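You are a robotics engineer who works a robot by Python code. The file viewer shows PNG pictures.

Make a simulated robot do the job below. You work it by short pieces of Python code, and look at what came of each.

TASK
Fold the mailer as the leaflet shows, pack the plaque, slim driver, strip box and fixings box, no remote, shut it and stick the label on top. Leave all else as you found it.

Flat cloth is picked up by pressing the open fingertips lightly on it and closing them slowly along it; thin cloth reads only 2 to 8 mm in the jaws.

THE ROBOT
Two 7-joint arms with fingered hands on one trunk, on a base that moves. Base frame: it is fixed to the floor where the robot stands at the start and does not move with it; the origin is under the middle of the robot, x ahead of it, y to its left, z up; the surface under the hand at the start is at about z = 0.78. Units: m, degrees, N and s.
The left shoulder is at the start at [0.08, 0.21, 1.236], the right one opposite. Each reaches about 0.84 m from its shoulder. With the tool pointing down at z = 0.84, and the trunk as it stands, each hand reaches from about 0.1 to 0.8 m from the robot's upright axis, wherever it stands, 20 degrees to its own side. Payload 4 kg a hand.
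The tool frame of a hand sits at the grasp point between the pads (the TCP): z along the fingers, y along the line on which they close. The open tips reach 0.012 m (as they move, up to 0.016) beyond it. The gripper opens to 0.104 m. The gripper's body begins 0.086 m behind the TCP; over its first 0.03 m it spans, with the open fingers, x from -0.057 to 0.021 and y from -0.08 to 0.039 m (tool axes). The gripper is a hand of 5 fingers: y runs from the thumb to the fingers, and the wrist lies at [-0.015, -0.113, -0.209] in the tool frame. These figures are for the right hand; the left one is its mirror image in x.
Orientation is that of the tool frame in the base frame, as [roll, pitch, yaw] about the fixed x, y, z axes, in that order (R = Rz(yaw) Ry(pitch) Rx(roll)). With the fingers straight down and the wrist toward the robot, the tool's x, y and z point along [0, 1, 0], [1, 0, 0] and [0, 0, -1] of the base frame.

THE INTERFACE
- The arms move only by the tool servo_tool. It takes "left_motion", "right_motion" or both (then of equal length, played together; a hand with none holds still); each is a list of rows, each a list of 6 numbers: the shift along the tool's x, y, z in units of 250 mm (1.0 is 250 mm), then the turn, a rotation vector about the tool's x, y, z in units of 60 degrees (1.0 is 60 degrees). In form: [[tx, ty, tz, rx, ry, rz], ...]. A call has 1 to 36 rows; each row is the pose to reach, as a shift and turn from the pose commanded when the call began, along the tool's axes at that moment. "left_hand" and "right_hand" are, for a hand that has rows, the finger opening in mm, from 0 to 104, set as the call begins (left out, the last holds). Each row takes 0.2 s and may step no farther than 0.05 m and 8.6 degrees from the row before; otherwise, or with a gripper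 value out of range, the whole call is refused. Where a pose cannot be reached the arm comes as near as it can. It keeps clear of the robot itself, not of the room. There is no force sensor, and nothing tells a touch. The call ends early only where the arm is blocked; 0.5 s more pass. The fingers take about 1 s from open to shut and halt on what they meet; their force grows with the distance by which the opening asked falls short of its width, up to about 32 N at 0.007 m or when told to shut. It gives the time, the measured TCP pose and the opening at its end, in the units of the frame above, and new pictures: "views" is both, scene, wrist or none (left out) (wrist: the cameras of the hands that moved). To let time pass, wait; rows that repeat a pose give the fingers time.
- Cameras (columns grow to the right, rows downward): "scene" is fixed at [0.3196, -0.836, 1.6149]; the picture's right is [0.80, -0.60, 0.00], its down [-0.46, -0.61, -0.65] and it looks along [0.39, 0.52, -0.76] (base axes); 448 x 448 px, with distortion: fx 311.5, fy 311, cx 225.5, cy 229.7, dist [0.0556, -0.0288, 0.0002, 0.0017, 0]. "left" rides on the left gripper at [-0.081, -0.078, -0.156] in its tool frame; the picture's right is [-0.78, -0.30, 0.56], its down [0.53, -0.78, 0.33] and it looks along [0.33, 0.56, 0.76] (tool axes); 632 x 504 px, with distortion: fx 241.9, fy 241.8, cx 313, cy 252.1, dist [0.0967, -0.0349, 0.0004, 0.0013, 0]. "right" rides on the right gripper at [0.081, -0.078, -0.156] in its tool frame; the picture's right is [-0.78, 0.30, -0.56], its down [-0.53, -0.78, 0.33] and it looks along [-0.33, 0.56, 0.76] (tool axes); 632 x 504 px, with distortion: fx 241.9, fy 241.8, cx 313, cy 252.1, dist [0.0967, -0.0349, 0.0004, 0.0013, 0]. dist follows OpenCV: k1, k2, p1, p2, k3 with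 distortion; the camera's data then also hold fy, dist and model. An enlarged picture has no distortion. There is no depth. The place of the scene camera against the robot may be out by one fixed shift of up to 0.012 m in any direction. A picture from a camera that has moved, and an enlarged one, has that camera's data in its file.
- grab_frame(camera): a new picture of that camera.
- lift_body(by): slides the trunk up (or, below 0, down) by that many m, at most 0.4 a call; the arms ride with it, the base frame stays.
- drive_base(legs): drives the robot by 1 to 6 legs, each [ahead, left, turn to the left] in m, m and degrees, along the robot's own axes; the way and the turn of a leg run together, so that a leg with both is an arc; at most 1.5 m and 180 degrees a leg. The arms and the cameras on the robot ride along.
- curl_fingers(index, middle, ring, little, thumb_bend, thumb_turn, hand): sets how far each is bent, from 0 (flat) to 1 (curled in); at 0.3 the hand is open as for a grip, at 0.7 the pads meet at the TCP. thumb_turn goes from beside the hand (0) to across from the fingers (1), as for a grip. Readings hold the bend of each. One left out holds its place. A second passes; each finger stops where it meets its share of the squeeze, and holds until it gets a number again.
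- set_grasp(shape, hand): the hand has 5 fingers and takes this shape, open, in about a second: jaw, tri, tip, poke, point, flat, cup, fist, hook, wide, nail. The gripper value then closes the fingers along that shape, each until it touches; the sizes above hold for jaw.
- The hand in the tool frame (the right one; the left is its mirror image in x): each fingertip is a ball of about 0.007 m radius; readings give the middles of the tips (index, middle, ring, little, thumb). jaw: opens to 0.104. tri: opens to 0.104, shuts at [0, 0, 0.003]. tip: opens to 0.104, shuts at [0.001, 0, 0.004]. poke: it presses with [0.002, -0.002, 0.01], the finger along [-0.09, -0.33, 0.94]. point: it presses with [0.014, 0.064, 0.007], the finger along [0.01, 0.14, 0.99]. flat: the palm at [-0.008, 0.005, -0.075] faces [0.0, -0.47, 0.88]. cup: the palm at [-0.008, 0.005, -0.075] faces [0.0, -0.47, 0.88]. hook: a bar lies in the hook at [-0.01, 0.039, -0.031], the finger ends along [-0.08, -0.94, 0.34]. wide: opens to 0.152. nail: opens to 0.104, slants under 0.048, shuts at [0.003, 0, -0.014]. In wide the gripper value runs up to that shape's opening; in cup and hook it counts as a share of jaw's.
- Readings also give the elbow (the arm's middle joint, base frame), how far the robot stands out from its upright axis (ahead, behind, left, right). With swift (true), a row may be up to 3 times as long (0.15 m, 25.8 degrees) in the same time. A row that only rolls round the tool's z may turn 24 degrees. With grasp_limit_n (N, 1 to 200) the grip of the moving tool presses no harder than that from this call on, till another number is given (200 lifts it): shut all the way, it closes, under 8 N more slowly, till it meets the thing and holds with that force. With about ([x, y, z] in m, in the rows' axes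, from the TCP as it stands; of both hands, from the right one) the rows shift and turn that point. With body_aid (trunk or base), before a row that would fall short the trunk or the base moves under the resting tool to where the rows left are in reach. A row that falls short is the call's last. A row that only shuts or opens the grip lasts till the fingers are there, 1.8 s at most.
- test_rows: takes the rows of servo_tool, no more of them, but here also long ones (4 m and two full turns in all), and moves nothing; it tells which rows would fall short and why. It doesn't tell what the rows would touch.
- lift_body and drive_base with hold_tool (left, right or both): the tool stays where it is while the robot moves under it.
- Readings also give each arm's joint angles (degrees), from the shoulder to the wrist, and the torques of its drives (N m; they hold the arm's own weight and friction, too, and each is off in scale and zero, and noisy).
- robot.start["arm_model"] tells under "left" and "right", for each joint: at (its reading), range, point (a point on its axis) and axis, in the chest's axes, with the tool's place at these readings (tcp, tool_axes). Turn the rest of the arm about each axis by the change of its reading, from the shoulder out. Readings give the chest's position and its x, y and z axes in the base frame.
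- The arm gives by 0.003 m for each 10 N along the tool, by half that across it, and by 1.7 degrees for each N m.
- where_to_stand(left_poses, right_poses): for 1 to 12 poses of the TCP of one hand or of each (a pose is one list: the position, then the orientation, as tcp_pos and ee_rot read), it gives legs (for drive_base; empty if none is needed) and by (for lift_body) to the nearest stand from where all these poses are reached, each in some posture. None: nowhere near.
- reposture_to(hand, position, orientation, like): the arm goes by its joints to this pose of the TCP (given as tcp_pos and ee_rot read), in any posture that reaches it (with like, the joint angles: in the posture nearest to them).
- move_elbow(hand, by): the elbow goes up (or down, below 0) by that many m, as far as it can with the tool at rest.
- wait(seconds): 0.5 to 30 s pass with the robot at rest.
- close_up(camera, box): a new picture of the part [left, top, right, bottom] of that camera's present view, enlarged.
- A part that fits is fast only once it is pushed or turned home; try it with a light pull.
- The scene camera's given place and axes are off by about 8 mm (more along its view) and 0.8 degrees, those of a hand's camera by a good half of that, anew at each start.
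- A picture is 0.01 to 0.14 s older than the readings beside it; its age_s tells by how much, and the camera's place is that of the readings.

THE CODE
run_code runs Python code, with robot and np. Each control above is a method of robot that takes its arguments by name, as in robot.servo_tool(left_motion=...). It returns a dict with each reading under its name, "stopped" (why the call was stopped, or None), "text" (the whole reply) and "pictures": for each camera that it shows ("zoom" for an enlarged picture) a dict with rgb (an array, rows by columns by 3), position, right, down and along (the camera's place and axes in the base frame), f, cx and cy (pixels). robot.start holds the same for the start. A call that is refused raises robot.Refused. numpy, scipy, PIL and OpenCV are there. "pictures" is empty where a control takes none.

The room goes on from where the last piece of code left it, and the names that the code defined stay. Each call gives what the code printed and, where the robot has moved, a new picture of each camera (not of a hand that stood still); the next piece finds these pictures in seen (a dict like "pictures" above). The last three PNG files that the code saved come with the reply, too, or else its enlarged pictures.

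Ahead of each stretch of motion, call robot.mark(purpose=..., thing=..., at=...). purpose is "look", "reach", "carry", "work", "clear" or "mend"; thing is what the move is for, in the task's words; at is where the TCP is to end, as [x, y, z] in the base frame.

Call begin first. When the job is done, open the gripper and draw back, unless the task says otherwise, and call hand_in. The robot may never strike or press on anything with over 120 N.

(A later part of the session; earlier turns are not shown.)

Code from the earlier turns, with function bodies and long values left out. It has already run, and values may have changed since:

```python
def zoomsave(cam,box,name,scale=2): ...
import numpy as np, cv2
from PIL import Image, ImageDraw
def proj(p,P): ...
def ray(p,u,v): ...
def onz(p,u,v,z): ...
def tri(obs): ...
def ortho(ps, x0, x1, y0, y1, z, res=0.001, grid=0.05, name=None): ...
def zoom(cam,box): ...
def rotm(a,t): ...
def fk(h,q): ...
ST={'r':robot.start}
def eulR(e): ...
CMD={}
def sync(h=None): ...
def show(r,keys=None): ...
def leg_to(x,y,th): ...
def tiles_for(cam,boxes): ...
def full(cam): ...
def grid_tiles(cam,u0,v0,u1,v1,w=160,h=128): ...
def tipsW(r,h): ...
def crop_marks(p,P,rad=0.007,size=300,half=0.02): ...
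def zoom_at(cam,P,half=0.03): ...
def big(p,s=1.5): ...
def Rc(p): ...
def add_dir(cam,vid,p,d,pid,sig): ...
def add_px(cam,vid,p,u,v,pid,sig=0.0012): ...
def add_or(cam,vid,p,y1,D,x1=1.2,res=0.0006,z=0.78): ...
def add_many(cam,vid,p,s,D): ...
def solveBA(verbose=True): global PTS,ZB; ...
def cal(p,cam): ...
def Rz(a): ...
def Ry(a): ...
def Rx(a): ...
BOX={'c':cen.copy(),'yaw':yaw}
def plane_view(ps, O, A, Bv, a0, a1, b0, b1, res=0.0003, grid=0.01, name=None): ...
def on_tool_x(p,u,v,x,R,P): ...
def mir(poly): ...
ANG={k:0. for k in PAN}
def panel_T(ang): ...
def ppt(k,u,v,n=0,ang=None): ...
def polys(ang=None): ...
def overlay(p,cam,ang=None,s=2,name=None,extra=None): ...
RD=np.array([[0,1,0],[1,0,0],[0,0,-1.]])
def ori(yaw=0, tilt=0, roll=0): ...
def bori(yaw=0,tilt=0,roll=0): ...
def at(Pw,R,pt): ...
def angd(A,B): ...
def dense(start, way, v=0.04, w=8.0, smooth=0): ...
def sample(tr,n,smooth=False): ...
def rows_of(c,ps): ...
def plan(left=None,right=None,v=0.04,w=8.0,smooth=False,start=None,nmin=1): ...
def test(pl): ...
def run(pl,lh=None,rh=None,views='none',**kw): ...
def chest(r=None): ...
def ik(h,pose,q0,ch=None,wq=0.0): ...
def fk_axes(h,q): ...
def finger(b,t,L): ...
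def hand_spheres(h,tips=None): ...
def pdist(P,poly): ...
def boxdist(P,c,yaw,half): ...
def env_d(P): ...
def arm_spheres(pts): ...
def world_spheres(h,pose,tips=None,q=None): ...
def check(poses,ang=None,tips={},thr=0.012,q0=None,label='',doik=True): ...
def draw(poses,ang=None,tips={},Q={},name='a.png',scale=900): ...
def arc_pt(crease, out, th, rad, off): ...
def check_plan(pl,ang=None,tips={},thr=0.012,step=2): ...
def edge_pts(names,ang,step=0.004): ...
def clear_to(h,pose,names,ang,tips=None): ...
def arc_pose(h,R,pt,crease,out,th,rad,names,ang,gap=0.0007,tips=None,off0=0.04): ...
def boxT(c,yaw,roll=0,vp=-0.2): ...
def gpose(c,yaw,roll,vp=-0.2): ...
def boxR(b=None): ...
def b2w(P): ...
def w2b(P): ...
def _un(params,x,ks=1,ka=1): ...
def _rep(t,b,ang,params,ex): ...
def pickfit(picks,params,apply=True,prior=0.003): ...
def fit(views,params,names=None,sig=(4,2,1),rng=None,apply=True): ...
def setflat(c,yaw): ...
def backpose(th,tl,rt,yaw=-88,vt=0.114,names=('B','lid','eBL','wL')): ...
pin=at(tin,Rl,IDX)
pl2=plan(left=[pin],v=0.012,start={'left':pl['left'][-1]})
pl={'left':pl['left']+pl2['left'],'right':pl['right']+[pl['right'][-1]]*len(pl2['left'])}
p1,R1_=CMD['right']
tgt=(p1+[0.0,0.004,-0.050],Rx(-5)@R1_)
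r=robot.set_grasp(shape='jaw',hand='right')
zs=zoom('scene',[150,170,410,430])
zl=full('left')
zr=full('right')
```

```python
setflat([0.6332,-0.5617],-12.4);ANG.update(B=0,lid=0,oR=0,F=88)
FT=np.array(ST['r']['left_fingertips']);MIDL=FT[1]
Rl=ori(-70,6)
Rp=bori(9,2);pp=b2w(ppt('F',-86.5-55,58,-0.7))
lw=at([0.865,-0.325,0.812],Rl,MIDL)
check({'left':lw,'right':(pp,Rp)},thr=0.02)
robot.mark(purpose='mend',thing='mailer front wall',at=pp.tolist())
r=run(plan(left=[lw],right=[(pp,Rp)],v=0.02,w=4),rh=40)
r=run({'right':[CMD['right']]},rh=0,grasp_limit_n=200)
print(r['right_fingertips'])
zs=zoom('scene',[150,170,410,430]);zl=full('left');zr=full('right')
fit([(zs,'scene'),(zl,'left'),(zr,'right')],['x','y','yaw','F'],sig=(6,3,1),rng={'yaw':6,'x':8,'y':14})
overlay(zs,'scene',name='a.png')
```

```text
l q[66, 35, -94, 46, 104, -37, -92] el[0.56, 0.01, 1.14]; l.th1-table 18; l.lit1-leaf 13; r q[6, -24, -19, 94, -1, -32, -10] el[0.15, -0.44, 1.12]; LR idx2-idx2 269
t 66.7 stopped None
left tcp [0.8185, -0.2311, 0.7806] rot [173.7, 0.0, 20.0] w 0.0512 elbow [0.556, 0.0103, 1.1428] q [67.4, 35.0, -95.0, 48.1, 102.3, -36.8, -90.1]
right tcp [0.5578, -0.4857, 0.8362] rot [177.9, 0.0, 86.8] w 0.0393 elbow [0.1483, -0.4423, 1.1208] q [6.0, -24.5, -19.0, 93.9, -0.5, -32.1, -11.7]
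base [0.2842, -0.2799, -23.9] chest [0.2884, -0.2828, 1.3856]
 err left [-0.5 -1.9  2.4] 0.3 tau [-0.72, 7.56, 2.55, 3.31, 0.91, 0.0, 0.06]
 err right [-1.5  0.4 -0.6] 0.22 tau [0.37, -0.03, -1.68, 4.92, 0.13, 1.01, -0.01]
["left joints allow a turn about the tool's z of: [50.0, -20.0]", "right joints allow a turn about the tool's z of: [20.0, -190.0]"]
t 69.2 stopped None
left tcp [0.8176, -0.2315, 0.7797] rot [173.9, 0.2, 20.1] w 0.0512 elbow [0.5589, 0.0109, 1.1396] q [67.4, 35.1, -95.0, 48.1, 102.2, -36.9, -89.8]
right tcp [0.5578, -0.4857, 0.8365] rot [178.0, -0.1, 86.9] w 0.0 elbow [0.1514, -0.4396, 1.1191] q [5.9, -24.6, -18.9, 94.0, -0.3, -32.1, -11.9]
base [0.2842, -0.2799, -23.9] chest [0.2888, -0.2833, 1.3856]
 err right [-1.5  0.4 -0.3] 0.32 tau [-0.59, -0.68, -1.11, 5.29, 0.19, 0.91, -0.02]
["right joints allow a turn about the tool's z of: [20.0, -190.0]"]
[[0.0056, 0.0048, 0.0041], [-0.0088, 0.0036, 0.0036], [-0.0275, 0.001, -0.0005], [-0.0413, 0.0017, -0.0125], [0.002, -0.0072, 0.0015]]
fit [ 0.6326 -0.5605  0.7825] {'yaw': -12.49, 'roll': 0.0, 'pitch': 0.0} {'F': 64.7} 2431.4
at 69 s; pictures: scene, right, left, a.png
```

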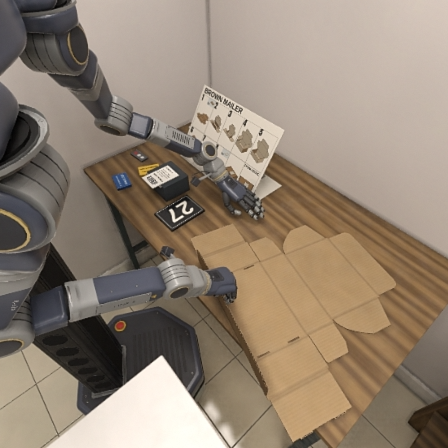

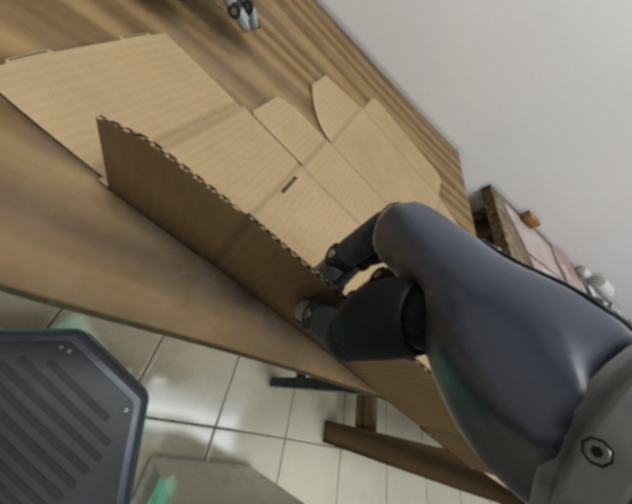

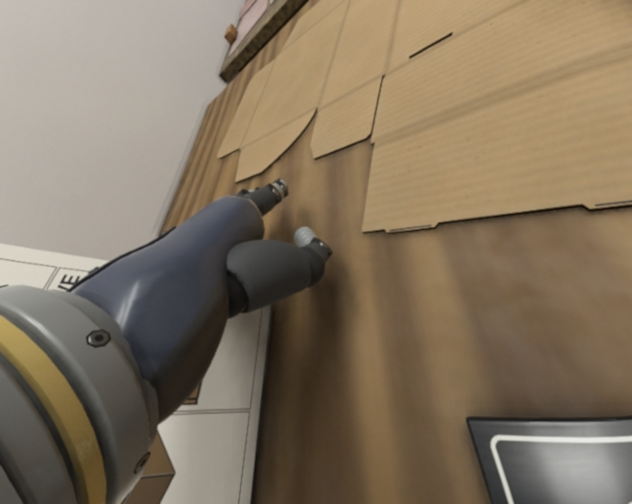

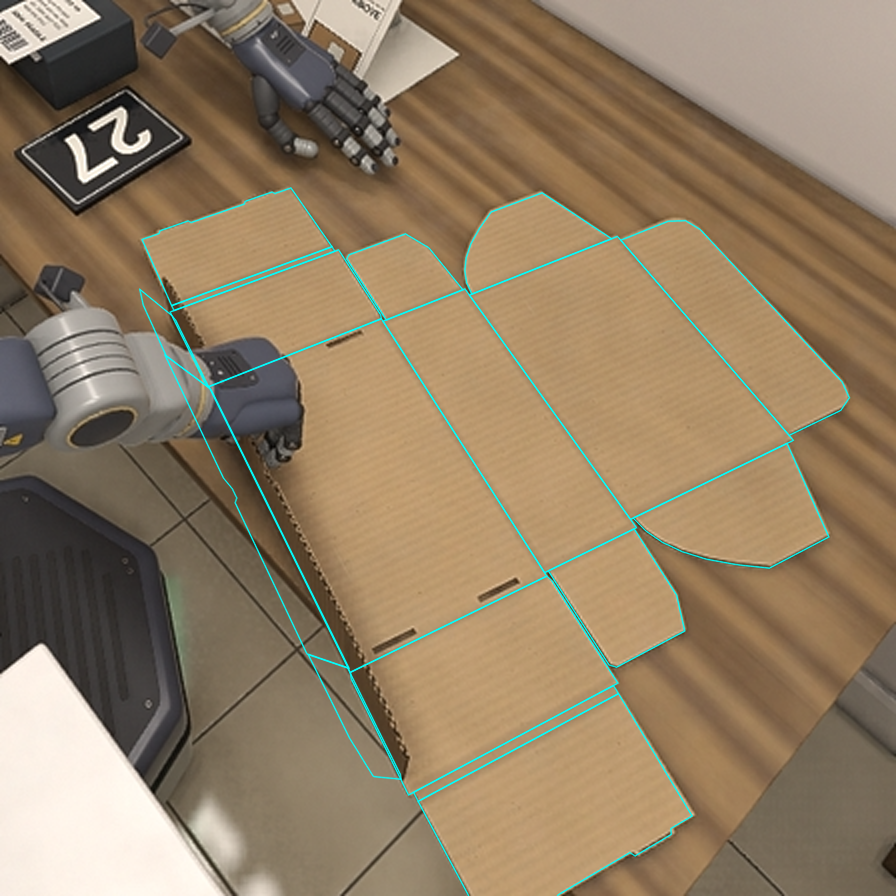

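```python
ANG['F']=85
p1,R1_=CMD['right']
way=[(p1+[0.001,0.0,0.035],Rz(4)@Rx(7)@R1_),(p1+[0.004,-0.008,0.088],Rz(11)@Rx(15)@R1_)]
robot.mark(purpose='carry',thing='mailer',at=way[-1][0].tolist())
r=run(plan(right=way,v=0.014,w=3,smooth=True))
BOX.update(c=np.array([0.637,-0.548,0.845]),yaw=-6.,roll=9.,pitch=7.5);ANG.update(lid=3,F=85)
zs=zoom('scene',[150,170,410,430]);zl=full('left');zr=full('right')
fit([(zs,'scene'),(zl,'left'),(zr,'right')],['x','y','z','yaw','roll','pitch','lid'],sig=(12,6,3,1.5),rng={'z':12,'roll':3,'pitch':3,'yaw':5,'y':14,'x':10})
overlay(zs,'scene',name='a.png');overlay(zl,'left',name='b.png');overlay(zr,'right',name='c.png')
```

```text
t 71.1 stopped None
left tcp [0.8176, -0.2317, 0.7797] rot [173.9, 0.2, 20.1] w 0.0518 elbow [0.5589, 0.0109, 1.1396] q [67.4, 35.1, -95.0, 48.2, 102.2, -36.9, -89.8]
right tcp [0.5601, -0.4932, 0.924] rot [178.8, -14.6, 97.5] w 0.0 elbow [0.1726, -0.4697, 1.1077] q [-2.3, -18.3, -0.6, 107.1, 31.8, -62.1, -31.8]
base [0.2842, -0.2799, -23.9] chest [0.2896, -0.284, 1.3861]
 err right [-3.2  0.9 -0.8] 0.39 tau [-0.44, 1.36, -1.17, 5.02, 0.7, 0.78, 0.01]
["right joints allow a turn about the tool's z of: [110.0, -200.0]"]
fit [ 0.6264 -0.5554  0.8517] {'yaw': -10.61, 'roll': 8.12, 'pitch': 9.18} {'lid': 3.8} 1833.9
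at 71 s; pictures: scene, right, a.png, b.png, c.png
```

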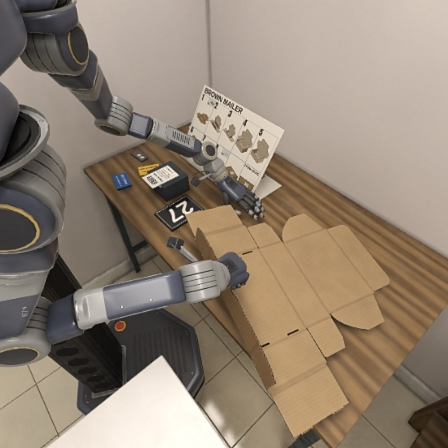

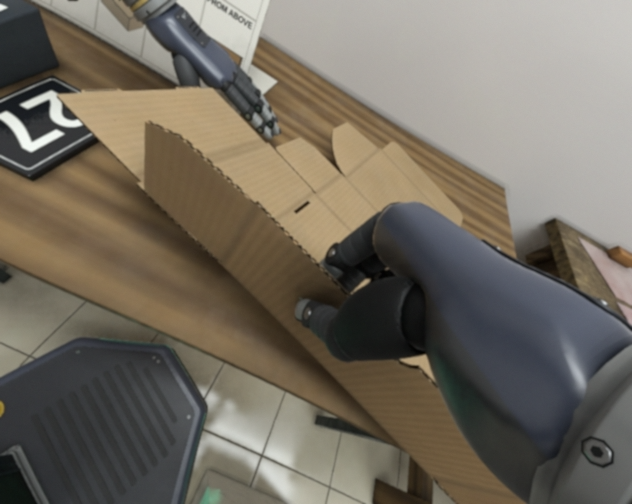

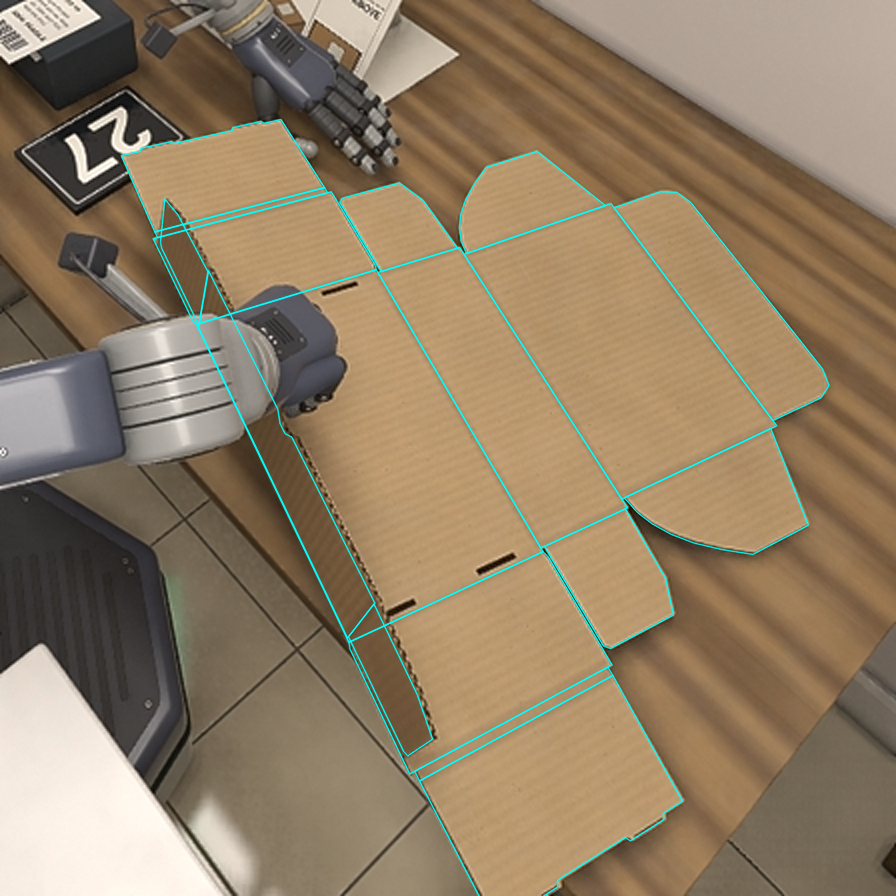

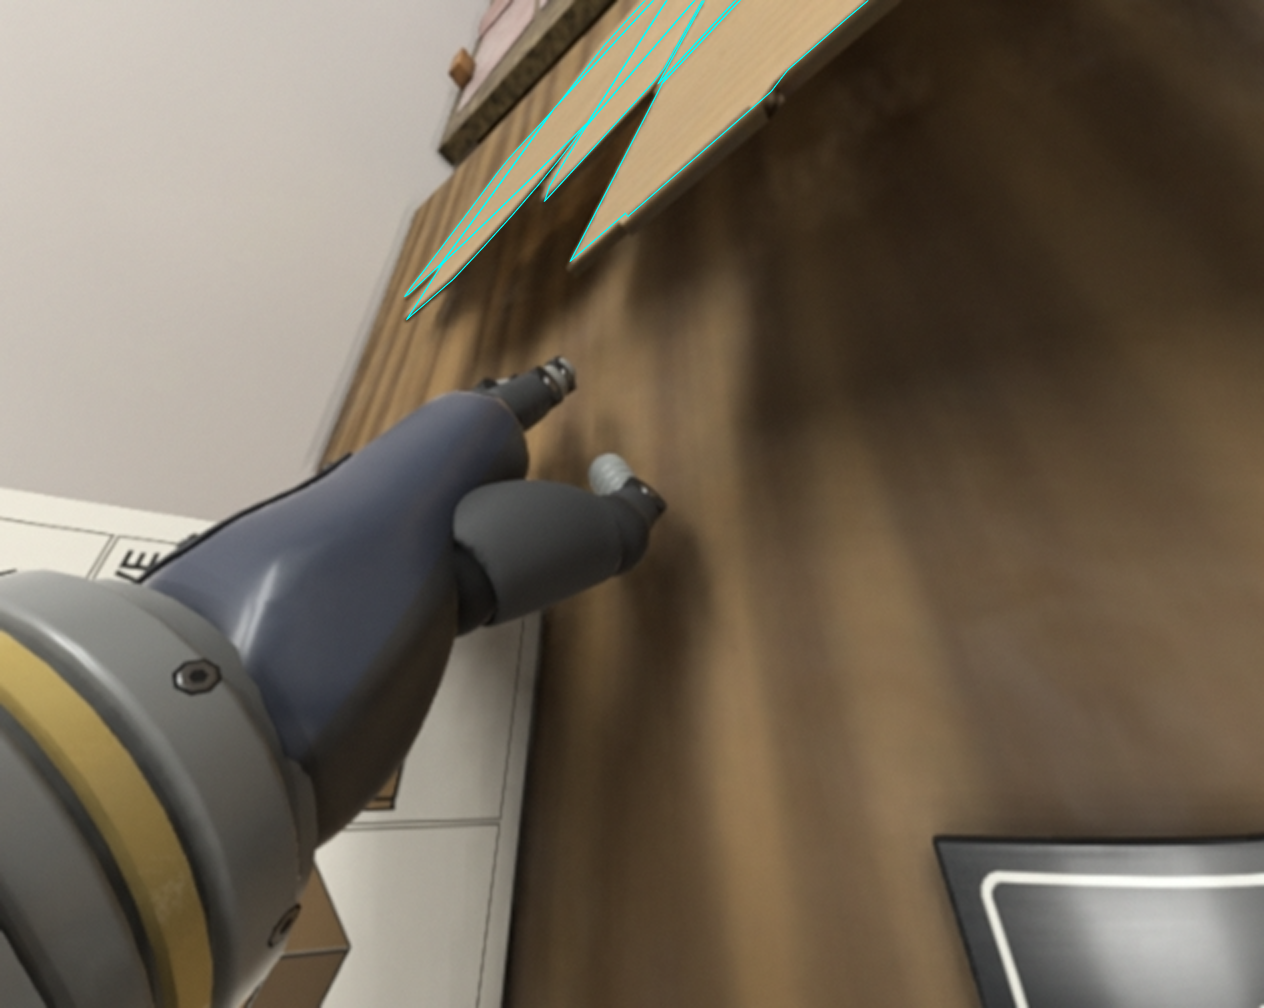

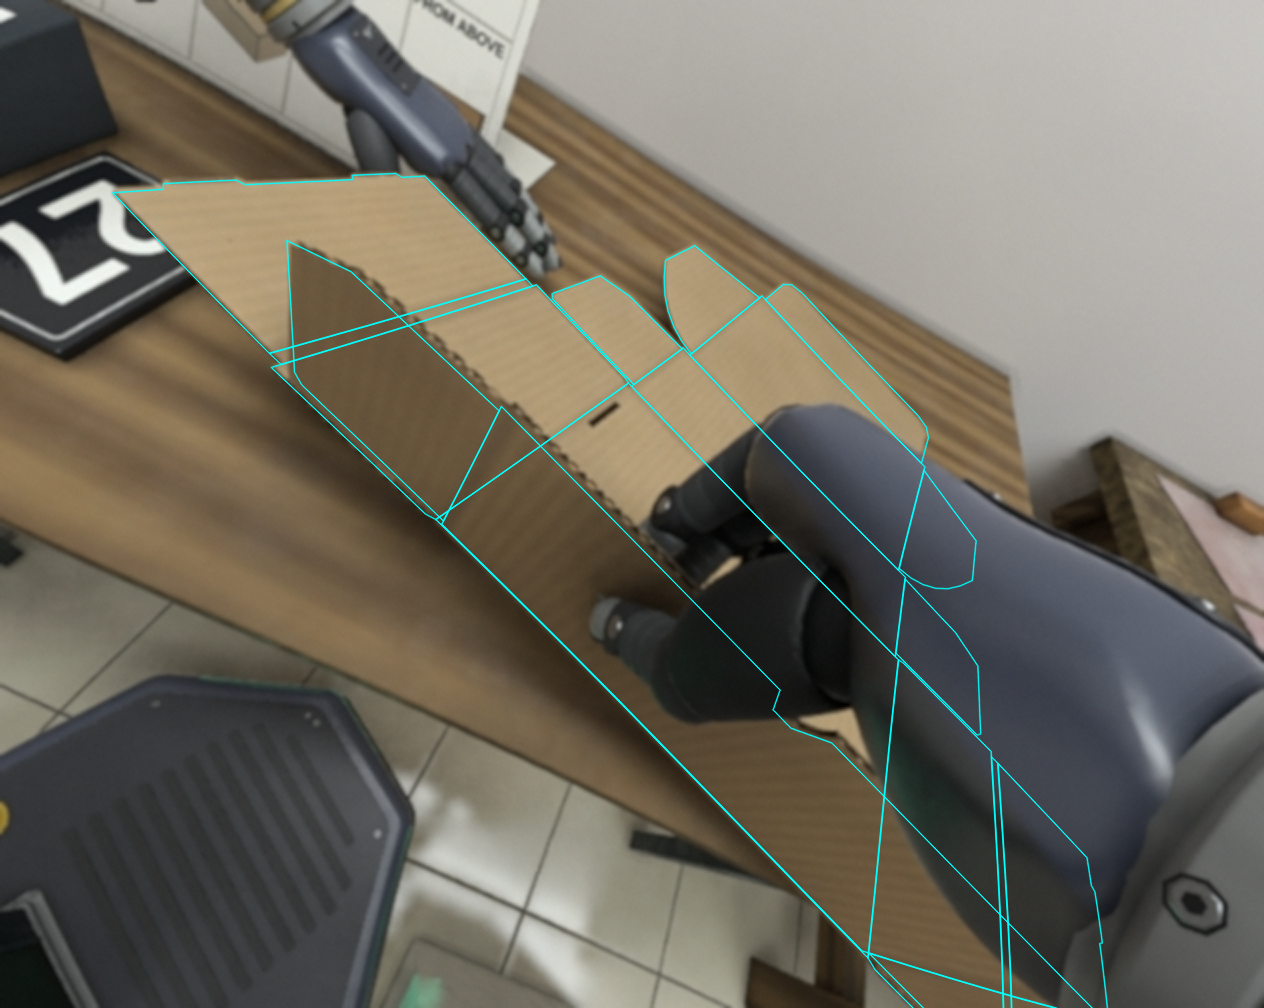

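```python
print('wing edge',b2w(ppt('wL',222,184)),b2w(ppt('wL',249,201)),b2w(ppt('wL',240,123)),'flap',b2w(ppt('iL',81,314)))
for yw,tl,uu,vv in [(-70,6,238,145),(-74,6,235,140),(-76,8,232,135)]:
    Rl=ori(yw,tl);tin=b2w(ppt('wL',uu,vv));tin[2]=0.803+(tl-6)*0.0018
    pin=at(tin,Rl,MIDL);Q=check({'left':pin,'right':CMD['right']},thr=0.025,label=str(tin))
    t_=test(plan(left=[pin]))
```

```text
wing edge [ 0.8797 -0.418   0.845 ] [ 0.9095 -0.4067  0.8449] [ 0.8848 -0.4805  0.8348] flap [ 0.769  -0.2657  0.8816]
[ 0.8873 -0.4588  0.803 ] l q[31, 37, -80, 31, 110, -27, -86] el[0.62, -0.08, 1.14]; l.th1-table 10; l.palm-eBL -3; l.cam-iL 22; l.ring0-wL 1; r q[-2, -17, -1, 106, 32, -63, -32] el[0.18, -0.47, 1.11]; r.th1-F -7; LR cam-idx1 212
every row is in reach
left fingertips at the last pose, as now bent (base frame): [[0.861, -0.456, 0.805], [0.886, -0.457, 0.801], [0.903, -0.441, 0.804], [0.916, -0.412, 0.814], [0.833, -0.395, 0.799]]
[ 0.8834 -0.4631  0.803 ] l q[27, 38, -77, 27, 114, -32, -93] el[0.63, -0.09, 1.15]; l.th1-table 10; l.palm-eBL -1; l.cam-iL 22; l.ring0-wL -0; r q[-2, -17, -1, 106, 32, -63, -32] el[0.18, -0.47, 1.11]; r.th1-F -7; LR cam-idx1 222
every row is in reach
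left fingertips at the last pose, as now bent (base frame): [[0.858, -0.458, 0.805], [0.882, -0.461, 0.801], [0.9, -0.446, 0.804], [0.915, -0.419, 0.814], [0.833, -0.396, 0.799]]
[ 0.8794 -0.4674  0.8066] l q[25, 38, -73, 23, 117, -34, -100] el[0.62, -0.1, 1.15]; l.th1-table 11; l.palm-eBL -2; l.cam-iL 17; l.ring0-wL -3; r q[-2, -17, -1, 106, 32, -63, -32] el[0.18, -0.47, 1.11]; r.th1-F -7; LR cam-idx1 227
every row is in reach
left fingertips at the last pose, as now bent (base frame): [[0.854, -0.462, 0.808], [0.879, -0.465, 0.805], [0.897, -0.451, 0.807], [0.913, -0.424, 0.816], [0.832, -0.399, 0.8]]
at 71 s; pictures: scene
```

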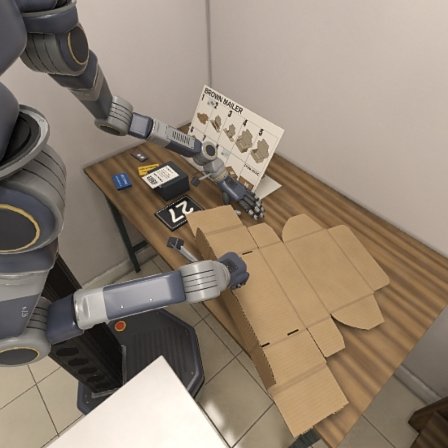

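```python
Rl=ori(-76,6);tin=b2w(ppt('wL',246,143));tin[2]=0.800
pin=at(tin,Rl,MIDL);d=np.array([np.cos(np.radians(-76)),np.sin(np.radians(-76)),0])
pre=at(tin-0.075*d+[0,0,0.004],Rl,MIDL)
pl=plan(left=[pre+(0.025,),pin+(0.015,)],smooth=True);check_plan(pl,step=2,thr=0.015);t_=test(pl)
robot.mark(purpose='reach',thing='mailer back wall',at=pin[0].tolist())
r=run(pl)
p1,R1_=CMD['right']
tgt=(p1+[0.002,0.004,-0.061],Rz(-3)@Rx(-4)@R1_)
robot.mark(purpose='carry',thing='mailer',at=tgt[0].tolist())
r=run(plan(right=[tgt],v=0.011,w=2))
BOX.update(c=np.array([0.630,-0.555,0.803]),roll=7.,pitch=-1);ANG.update(lid=1,B=2,F=88,oR=5)
zs=zoom('scene',[150,170,410,430]);zl=full('left');zr=full('right')
fit([(zs,'scene'),(zl,'left'),(zr,'right')],['x','y','z','yaw','roll','pitch','lid','B','oR'],sig=(10,5,2,1.2),rng={'z':10,'roll':3,'pitch':3,'yaw':3,'y':10,'x':8})
overlay(zs,'scene',name='a.png');overlay(zr,'right',name='c.png')
print((w2b(tipsW(ST['r'],'left'))*1000).round(),b2w([-0.0865,-0.13,0]))
```

```text
0 l q[57, 36, -89, 41, 106, -37, -93] el[0.58, -0.01, 1.14]; r q[-2, -17, -1, 106, 32, -63, -32] el[0.18, -0.47, 1.11]; r.th1-F -7; LR cam-idx1 304
2 l q[42, 37, -82, 31, 112, -38, -98] el[0.61, -0.05, 1.15]; l.th1-table 11; r q[-2, -17, -1, 106, 32, -63, -32] el[0.18, -0.47, 1.11]; r.th1-F -7; LR cam-idx1 284
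4 l q[32, 39, -77, 25, 116, -37, -99] el[0.63, -0.08, 1.15]; l.th1-table 8; r q[-2, -17, -1, 106, 32, -63, -32] el[0.18, -0.47, 1.11]; r.th1-F -7; LR cam-idx1 261
6 l q[23, 40, -72, 18, 119, -37, -101] el[0.64, -0.11, 1.15]; l.th1-table 7; l.ring0-wL 4; r q[-2, -17, -1, 106, 32, -63, -32] el[0.18, -0.47, 1.11]; r.th1-F -7; LR cam-mid0 244
7 l q[20, 41, -71, 15, 121, -37, -102] el[0.64, -0.12, 1.16]; l.th1-table 7; l.palm-eBL 14; l.ring0-wL 2; r q[-2, -17, -1, 106, 32, -63, -32] el[0.18, -0.47, 1.11]; r.th1-F -7; LR cam-mid0 237
every row is in reach
left fingertips at the last pose, as now bent (base frame): [[0.869, -0.457, 0.802], [0.894, -0.46, 0.798], [0.912, -0.446, 0.801], [0.928, -0.419, 0.811], [0.847, -0.393, 0.796]]
t 73.3 stopped None
left tcp [0.8579, -0.3642, 0.7673] rot [174.0, -0.1, 14.0] w 0.0521 elbow [0.6333, -0.1104, 1.1538] q [22.0, 40.1, -71.1, 19.4, 116.5, -35.6, -98.7]
right tcp [0.56, -0.4935, 0.9239] rot [178.8, -14.6, 97.4] w 0.0 elbow [0.1726, -0.4697, 1.1077] q [-2.2, -18.4, -0.6, 107.2, 31.8, -62.1, -31.8]
base [0.2842, -0.2799, -23.9] chest [0.2902, -0.2843, 1.3858]
 err left [-1.1 -1.9  1.1] 0.1 tau [0.06, 10.57, 1.83, 3.06, 0.89, -0.11, -0.02]
["left joints allow a turn about the tool's z of: [10.0, -20.0]"]
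t 75.0 stopped None
left tcp [0.8577, -0.3639, 0.7669] rot [174.1, -0.1, 14.0] w 0.0508 elbow [0.6333, -0.1104, 1.1538] q [21.9, 40.1, -71.1, 19.3, 116.5, -35.6, -98.7]
right tcp [0.5644, -0.4895, 0.8628] rot [179.1, -11.0, 94.5] w 0.0 elbow [0.1664, -0.4688, 1.11] q [-2.9, -19.2, -4.3, 96.8, 27.8, -47.7, -31.4]
base [0.2842, -0.2799, -23.9] chest [0.2903, -0.2842, 1.3858]
 err right [-0.9  0.6 -1. ] 0.34 tau [-0.21, 0.12, -0.97, 5.08, 0.45, 0.59, -0.06]
["right joints allow a turn about the tool's z of: [90.0, -170.0]"]
fit [ 0.6347 -0.5573  0.8058] {'yaw': -11.88, 'roll': 6.57, 'pitch': -2.65} {'lid': 0.8, 'B': 0.0, 'oR': 2.8} 2117.9
[[207. 143. -32.]
 [233. 143. -37.]
 [249. 162. -36.]
 [258. 192. -29.]
 [174. 199. -41.]] [ 0.5242 -0.666   0.787 ]
at 75 s; pictures: scene, right, left, a.png, c.png
```

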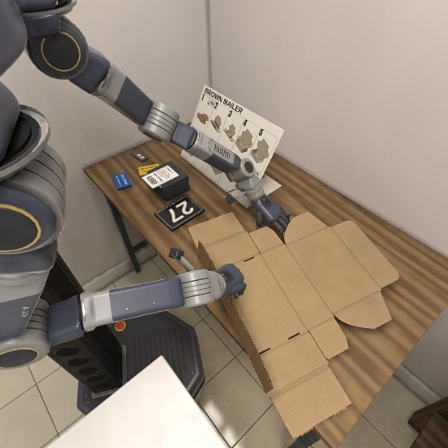

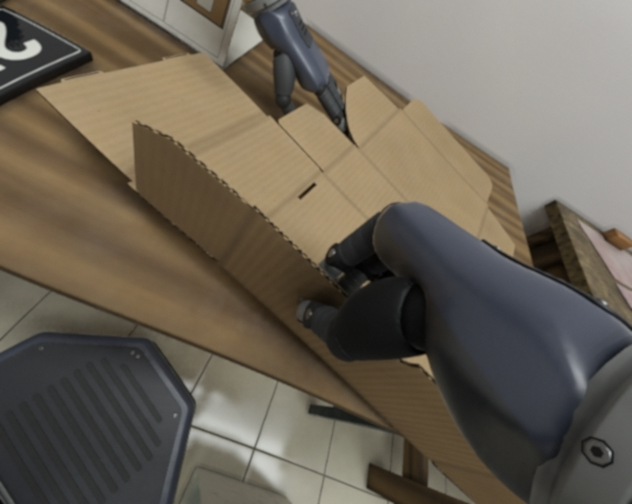

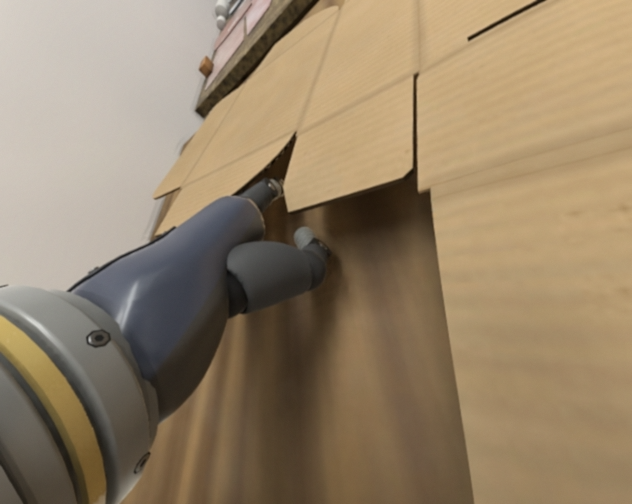

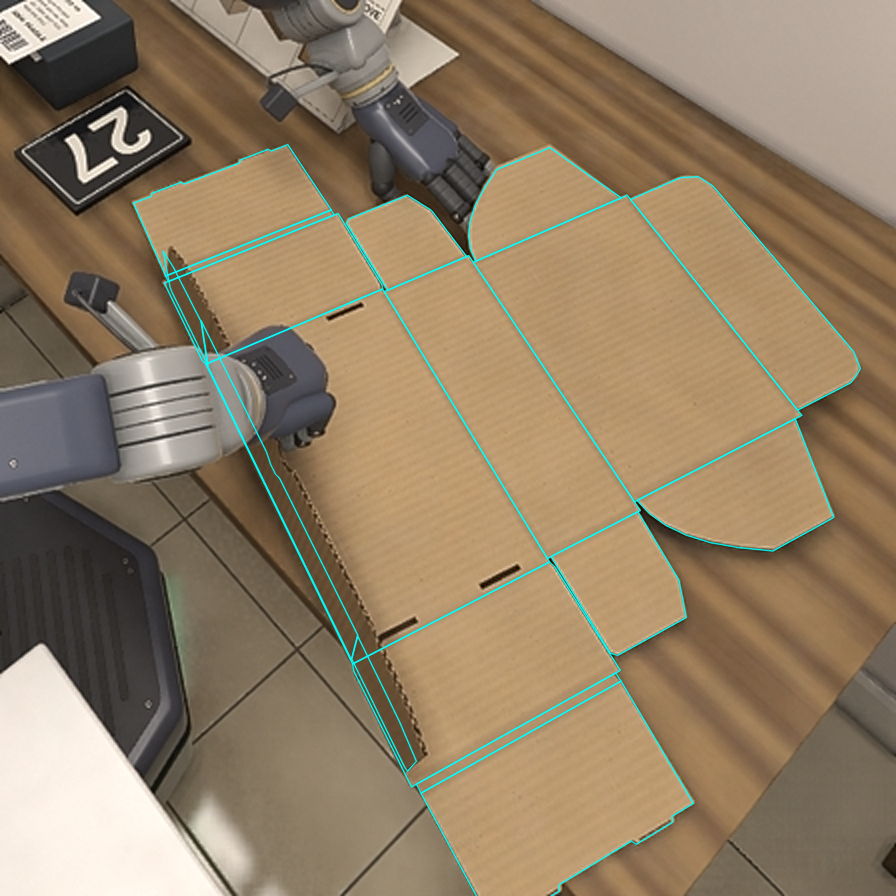

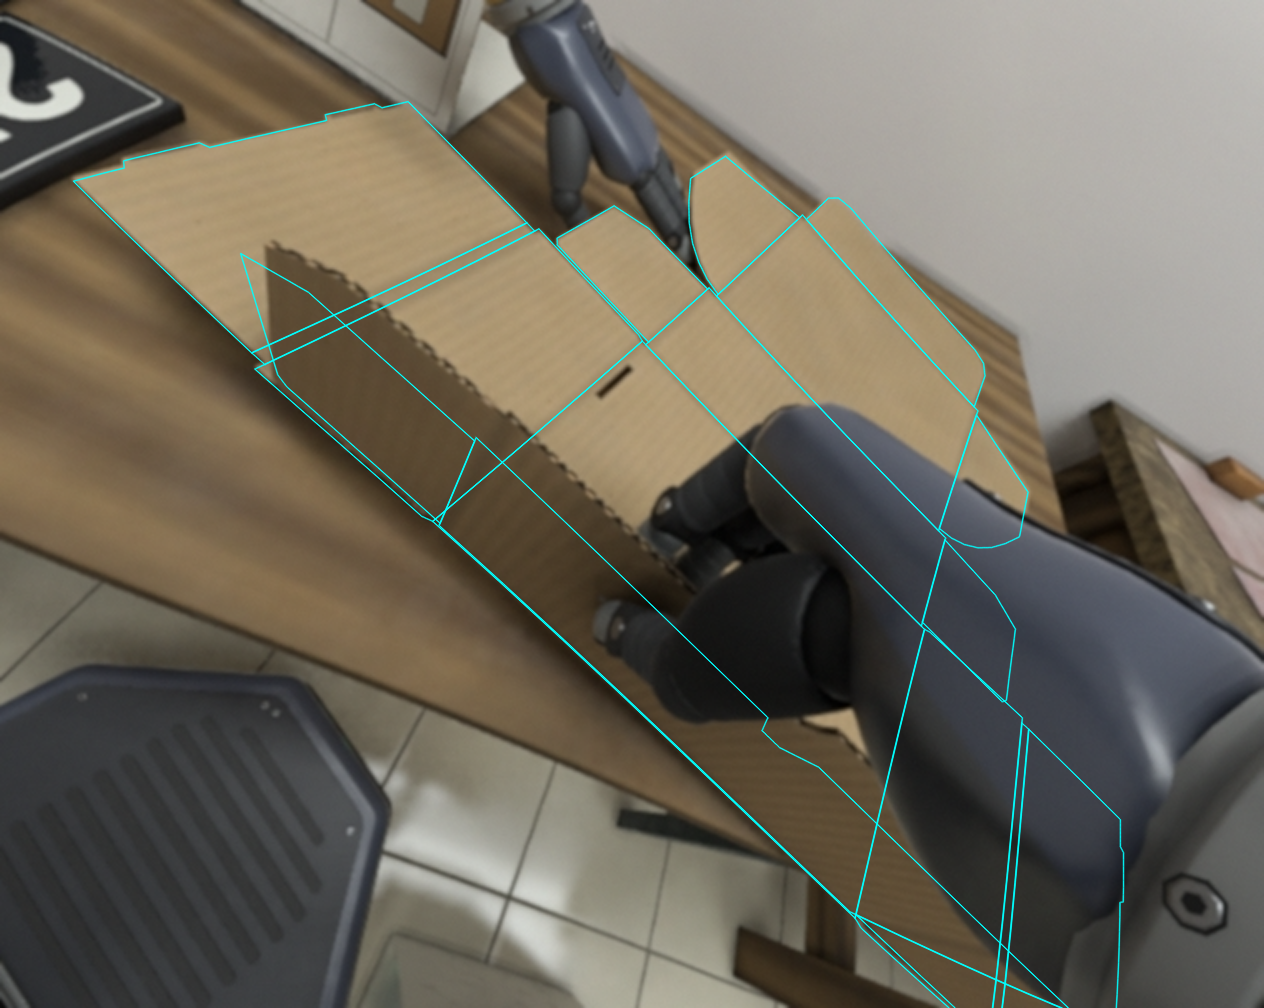

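```python
robot.mark(purpose='clear',thing='mailer front wall',at=(CMD['right'][0]+[0,0,0.06]).tolist())
r=run({'right':[CMD['right']]},rh=16)
zs=zoom('scene',[150,170,410,430]);zl=full('left');zr=full('right')
ANG['F']=90
fit([(zs,'scene'),(zl,'left'),(zr,'right')],['x','y','z','yaw','roll','pitch','lid','B','oR','F'],sig=(8,4,2,1.2),rng={'z':8,'roll':3,'pitch':3,'yaw':3,'y':10,'x':8})
overlay(zs,'scene',name='a.png');overlay(zr,'right',name='c.png')
print((w2b(tipsW(ST['r'],'left'))*1000).round(),b2w([-0.0865,-0.13,0]))
```

```text
t 76.4 stopped None
left tcp [0.8578, -0.3641, 0.7673] rot [174.0, -0.1, 14.0] w 0.0509 elbow [0.6333, -0.1104, 1.1538] q [22.0, 40.1, -71.1, 19.4, 116.5, -35.7, -98.7]
right tcp [0.5642, -0.4896, 0.8628] rot [179.3, -11.2, 94.6] w 0.0186 elbow [0.1651, -0.4662, 1.1098] q [-2.9, -19.2, -4.3, 96.8, 27.9, -47.9, -31.5]
base [0.2842, -0.2799, -23.9] chest [0.2902, -0.2843, 1.3858]
 err right [-1.1  0.5 -1. ] 0.32 tau [-0.15, 0.7, -0.9, 5.03, 0.49, 0.67, -0.03]
["right joints allow a turn about the tool's z of: [90.0, -170.0]"]
fit [ 0.6404 -0.5493  0.7955] {'yaw': -16.99, 'roll': 2.63, 'pitch': -0.75} {'lid': 14.2, 'B': -5.2, 'oR': -0.0, 'F': 68.9} 1335.8
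[[191. 154.  -4.]
 [216. 157.  -7.]
 [232. 176.  -5.]
 [237. 207.   3.]
 [152. 208. -11.]] [ 0.5198 -0.6482  0.7884]
at 76 s; pictures: scene, right, a.png, c.png
```

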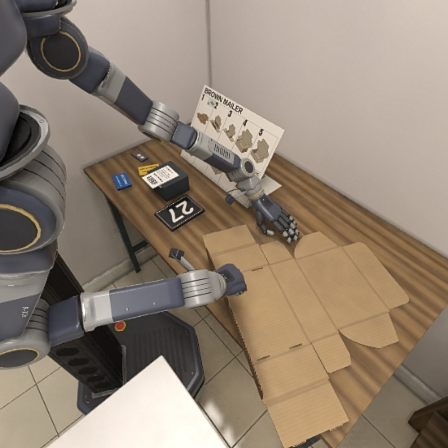

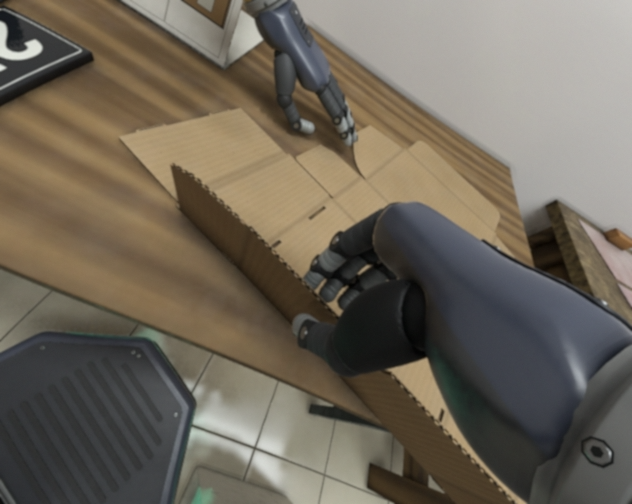

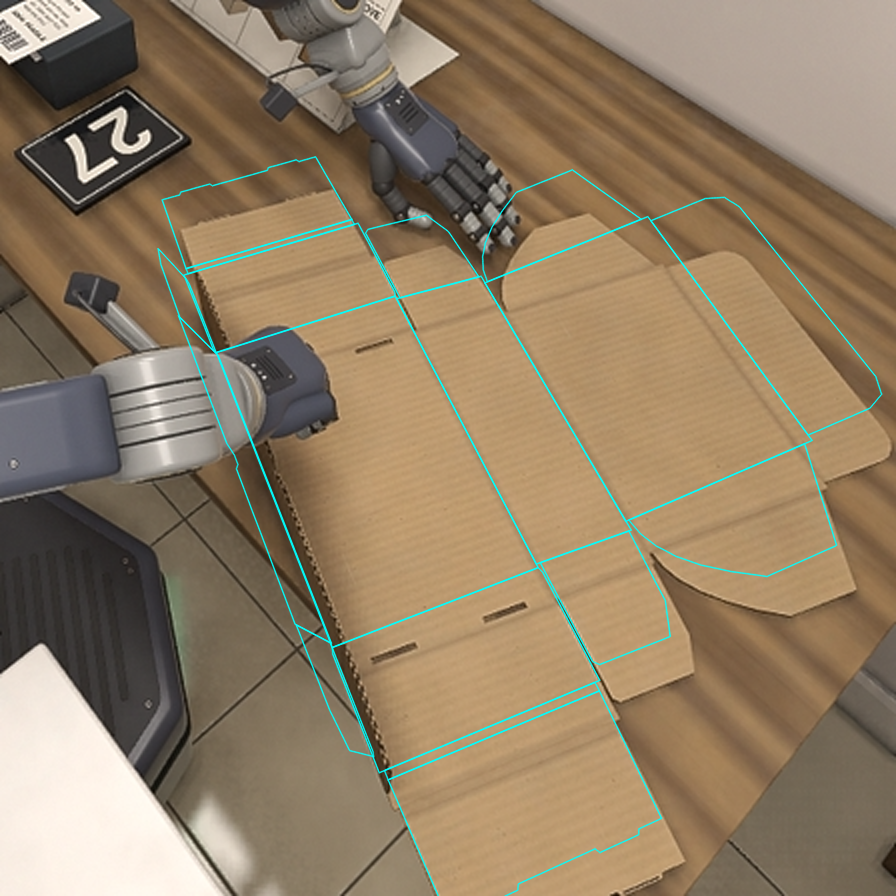

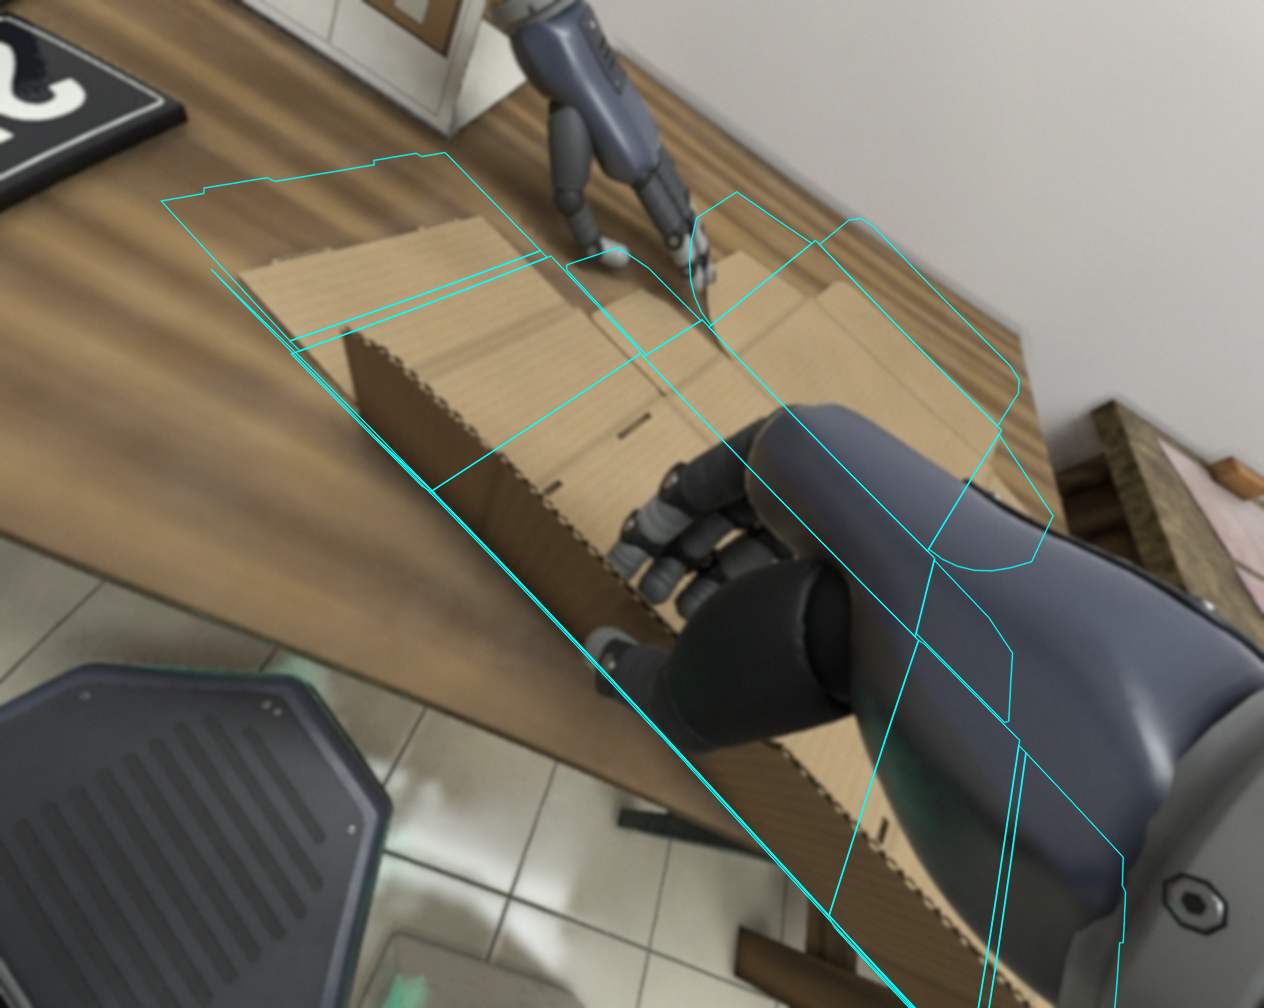

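```python
setflat([0.635,-0.58],-19);ANG.update(lid=0,B=0,F=87,oR=0)
zs=zoom('scene',[170,188,430,448]);zl=full('left');zr=full('right')
fit([(zs,'scene'),(zl,'left'),(zr,'right')],['x','y','yaw'],sig=(8,4,2,1),rng={'yaw':4,'y':16,'x':14})
fit([(zs,'scene'),(zr,'right')],['F'],names=['F','eFL','eFR'],sig=(1,))
overlay(zs,'scene',name='a.png')
print(b2w([-0.0865,-0.13,0]),b2w([-0.0865,0.13,0]),w2b(CMD['right'][0]))
```

```text
fit [ 0.6375 -0.5737  0.7825] {'yaw': -18.29, 'roll': 0.0, 'pitch': 0.0} {} 2246.5
fit [ 0.6375 -0.5737  0.7825] {'yaw': -18.29, 'roll': 0.0, 'pitch': 0.0} {'F': 86.0} 231.2
[ 0.5146 -0.67    0.7825] [ 0.5962 -0.4231  0.7825] [-0.0948  0.0567  0.0813]
at 76 s; pictures: a.png
```

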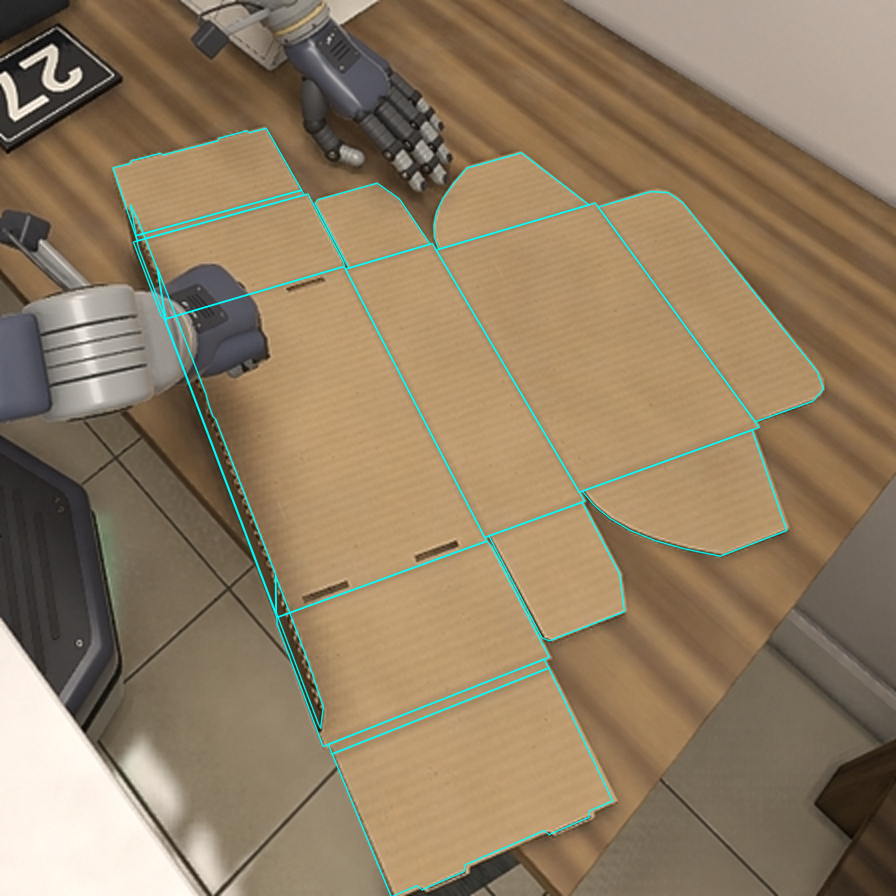

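```python
ANG['F']=86.5
B0={**BOX,'c':BOX['c'].copy()};hinge=np.array([0.0865,0,-0.0007]);Hw=b2w(hinge)
def book(a,B0=None):
    B0=B0 or globals()['B0'];Hw=B0['c']+boxR(B0)@hinge
    BOX.update(B0);BOX['pitch']=a;BOX['c']=Hw-boxR()@hinge;ANG['B']=a
SHUT=np.array([[0.0056,0.0048,0.0041],[-0.0088,0.0036,0.0036],[-0.0275,0.001,-0.0005],[-0.0413,0.0017,-0.0125],[0.002,-0.0072,0.0015]])
def pinch_pose(a,lag,vp=35,rp=50):
    book(a);p=b2w(ppt('F',-86.5-rp,vp,-0.7));R=Rz(B0['yaw'])@Ry(a-lag)@Rz(6)@Ry(-3)@RD
    return at(p,R,[0,-0.0015,0.003])
book(0)
Rl=bori(-68,-28,0);hl=at(b2w([0.15,0.10,0.006]),Rl,MIDL)
print((w2b(hl[0]+FT@Rl.T)*1000).round())
Q={};poses=[]
for a,lag in [(0,0),(15,2),(30,4),(45,7),(60,10),(70,12),(80,14)]:
    pr=pinch_pose(a,lag);poses.append(pr)
    Q=check({'left':hl,'right':pr},tips={'right':SHUT},q0=Q,label=str(a),thr=0.02)
draw({'left':hl,'right':pr},tips={'right':SHUT},Q=Q,scale=800)
book(0)
t_=test(plan(left=[hl],right=poses))
```

```text
[[126. 101.  13.]
 [150. 100.   6.]
 [167. 117.  13.]
 [182. 137.  33.]
 [ 98. 153.  46.]]
0 l q[2, 57, -105, 29, 91, -47, -33] el[0.69, -0.2, 1.23]; l.mid2-table -1; l.mid2-B -2; l.ring2-eBL 12; l.ring2-lid 7; l.ring2-wL 10; r q[12, -24, -21, 93, -8, -31, -1] el[0.16, -0.43, 1.12]; r.ring2-F -2; LR cam-palm 131
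15 l q[2, 57, -105, 29, 91, -47, -33] el[0.69, -0.2, 1.23]; l.mid2-table -1; l.mid2-B -2; l.ring2-eBL 12; l.ring2-lid 7; l.ring2-wL 10; r q[14, -11, -28, 98, -5, -61, 3] el[0.21, -0.47, 1.1]; r.ring2-F -2; LR cam-palm 95
30 l q[2, 57, -105, 29, 91, -47, -33] el[0.69, -0.2, 1.23]; l.mid2-table -1; l.mid2-B -2; l.ring2-eBL 12; l.ring2-lid 7; l.ring2-wL 10; r q[13, 8, -33, 92, 5, -84, 10] el[0.29, -0.53, 1.09]; r.ring2-F -3; LR cam-palm 74
45 l q[2, 57, -105, 29, 91, -47, -33] el[0.69, -0.2, 1.23]; l.mid2-table -1; l.mid2-B -2; l.cam-eFL 19; l.ring2-eBL 12; l.ring2-lid 7; l.ring2-wL 10; r q[8, 27, -32, 76, 17, -96, 14] el[0.37, -0.58, 1.11]; r.ring2-F -3; LR arm-cam 69
60 l q[2, 57, -105, 29, 91, -47, -33] el[0.69, -0.2, 1.23]; l.mid2-table -1; l.mid2-B -2; l.cam-eFL 12; l.ring2-eBL 12; l.ring2-lid 7; l.ring2-wL 10; r q[0, 45, -29, 49, 27, -99, 12] el[0.46, -0.6, 1.16]; r.ring2-F -3; LR wristj-cam 45
70 l q[2, 57, -105, 29, 91, -47, -33] el[0.69, -0.2, 1.23]; l.mid2-table -1; l.mid2-B -2; l.wrist-eFL -16; l.ring2-eBL 12; l.th1-oL 19; l.ring2-lid 7; l.ring2-wL 10; r q[-8, 62, -27, 15, 31, -93, 5] el[0.52, -0.59, 1.23]; r.lit2-F -3; LR wristj-cam 50
80 l q[2, 57, -105, 29, 91, -47, -33] el[0.69, -0.2, 1.23]; l.mid2-table -1; l.th1-base 19; l.mid2-B -2; l.wrist-eFL -31; l.ring2-eBL 12; l.th0-oL 9; l.ring2-lid 7; l.ring2-wL 10; r q[-12, 73, -26, 2, 33, -88, -1] el[0.55, -0.57, 1.28] FAIL 0.077; r.lit1-F -4; LR wristj-cam 72
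right hand would fall short: row 11 (row 11: joint 4 at its end (1 is at the shoulder); short by 0.025 m and 6.0 degrees; no clear posture reaches the last pose from here; it does with the base 0.1 m ahead and 0.0 to the left and the trunk moved by -0.15; it does with the tool turned by [4.0, -21.0, -21.0] degrees about the base axes; with body_aid the robot looks for a place from which the rows are in reach)
left fingertips at the last pose, as now bent (base frame): [[0.787, -0.517, 0.797], [0.811, -0.523, 0.789], [0.832, -0.516, 0.796], [0.853, -0.501, 0.817], [0.778, -0.46, 0.83]]
right fingertips at the last pose, as now bent (base frame): [[0.755, -0.567, 0.949], [0.751, -0.583, 0.948], [0.749, -0.601, 0.948], [0.756, -0.617, 0.95], [0.74, -0.571, 0.977]]
at 76 s; pictures: scene, a.png
```

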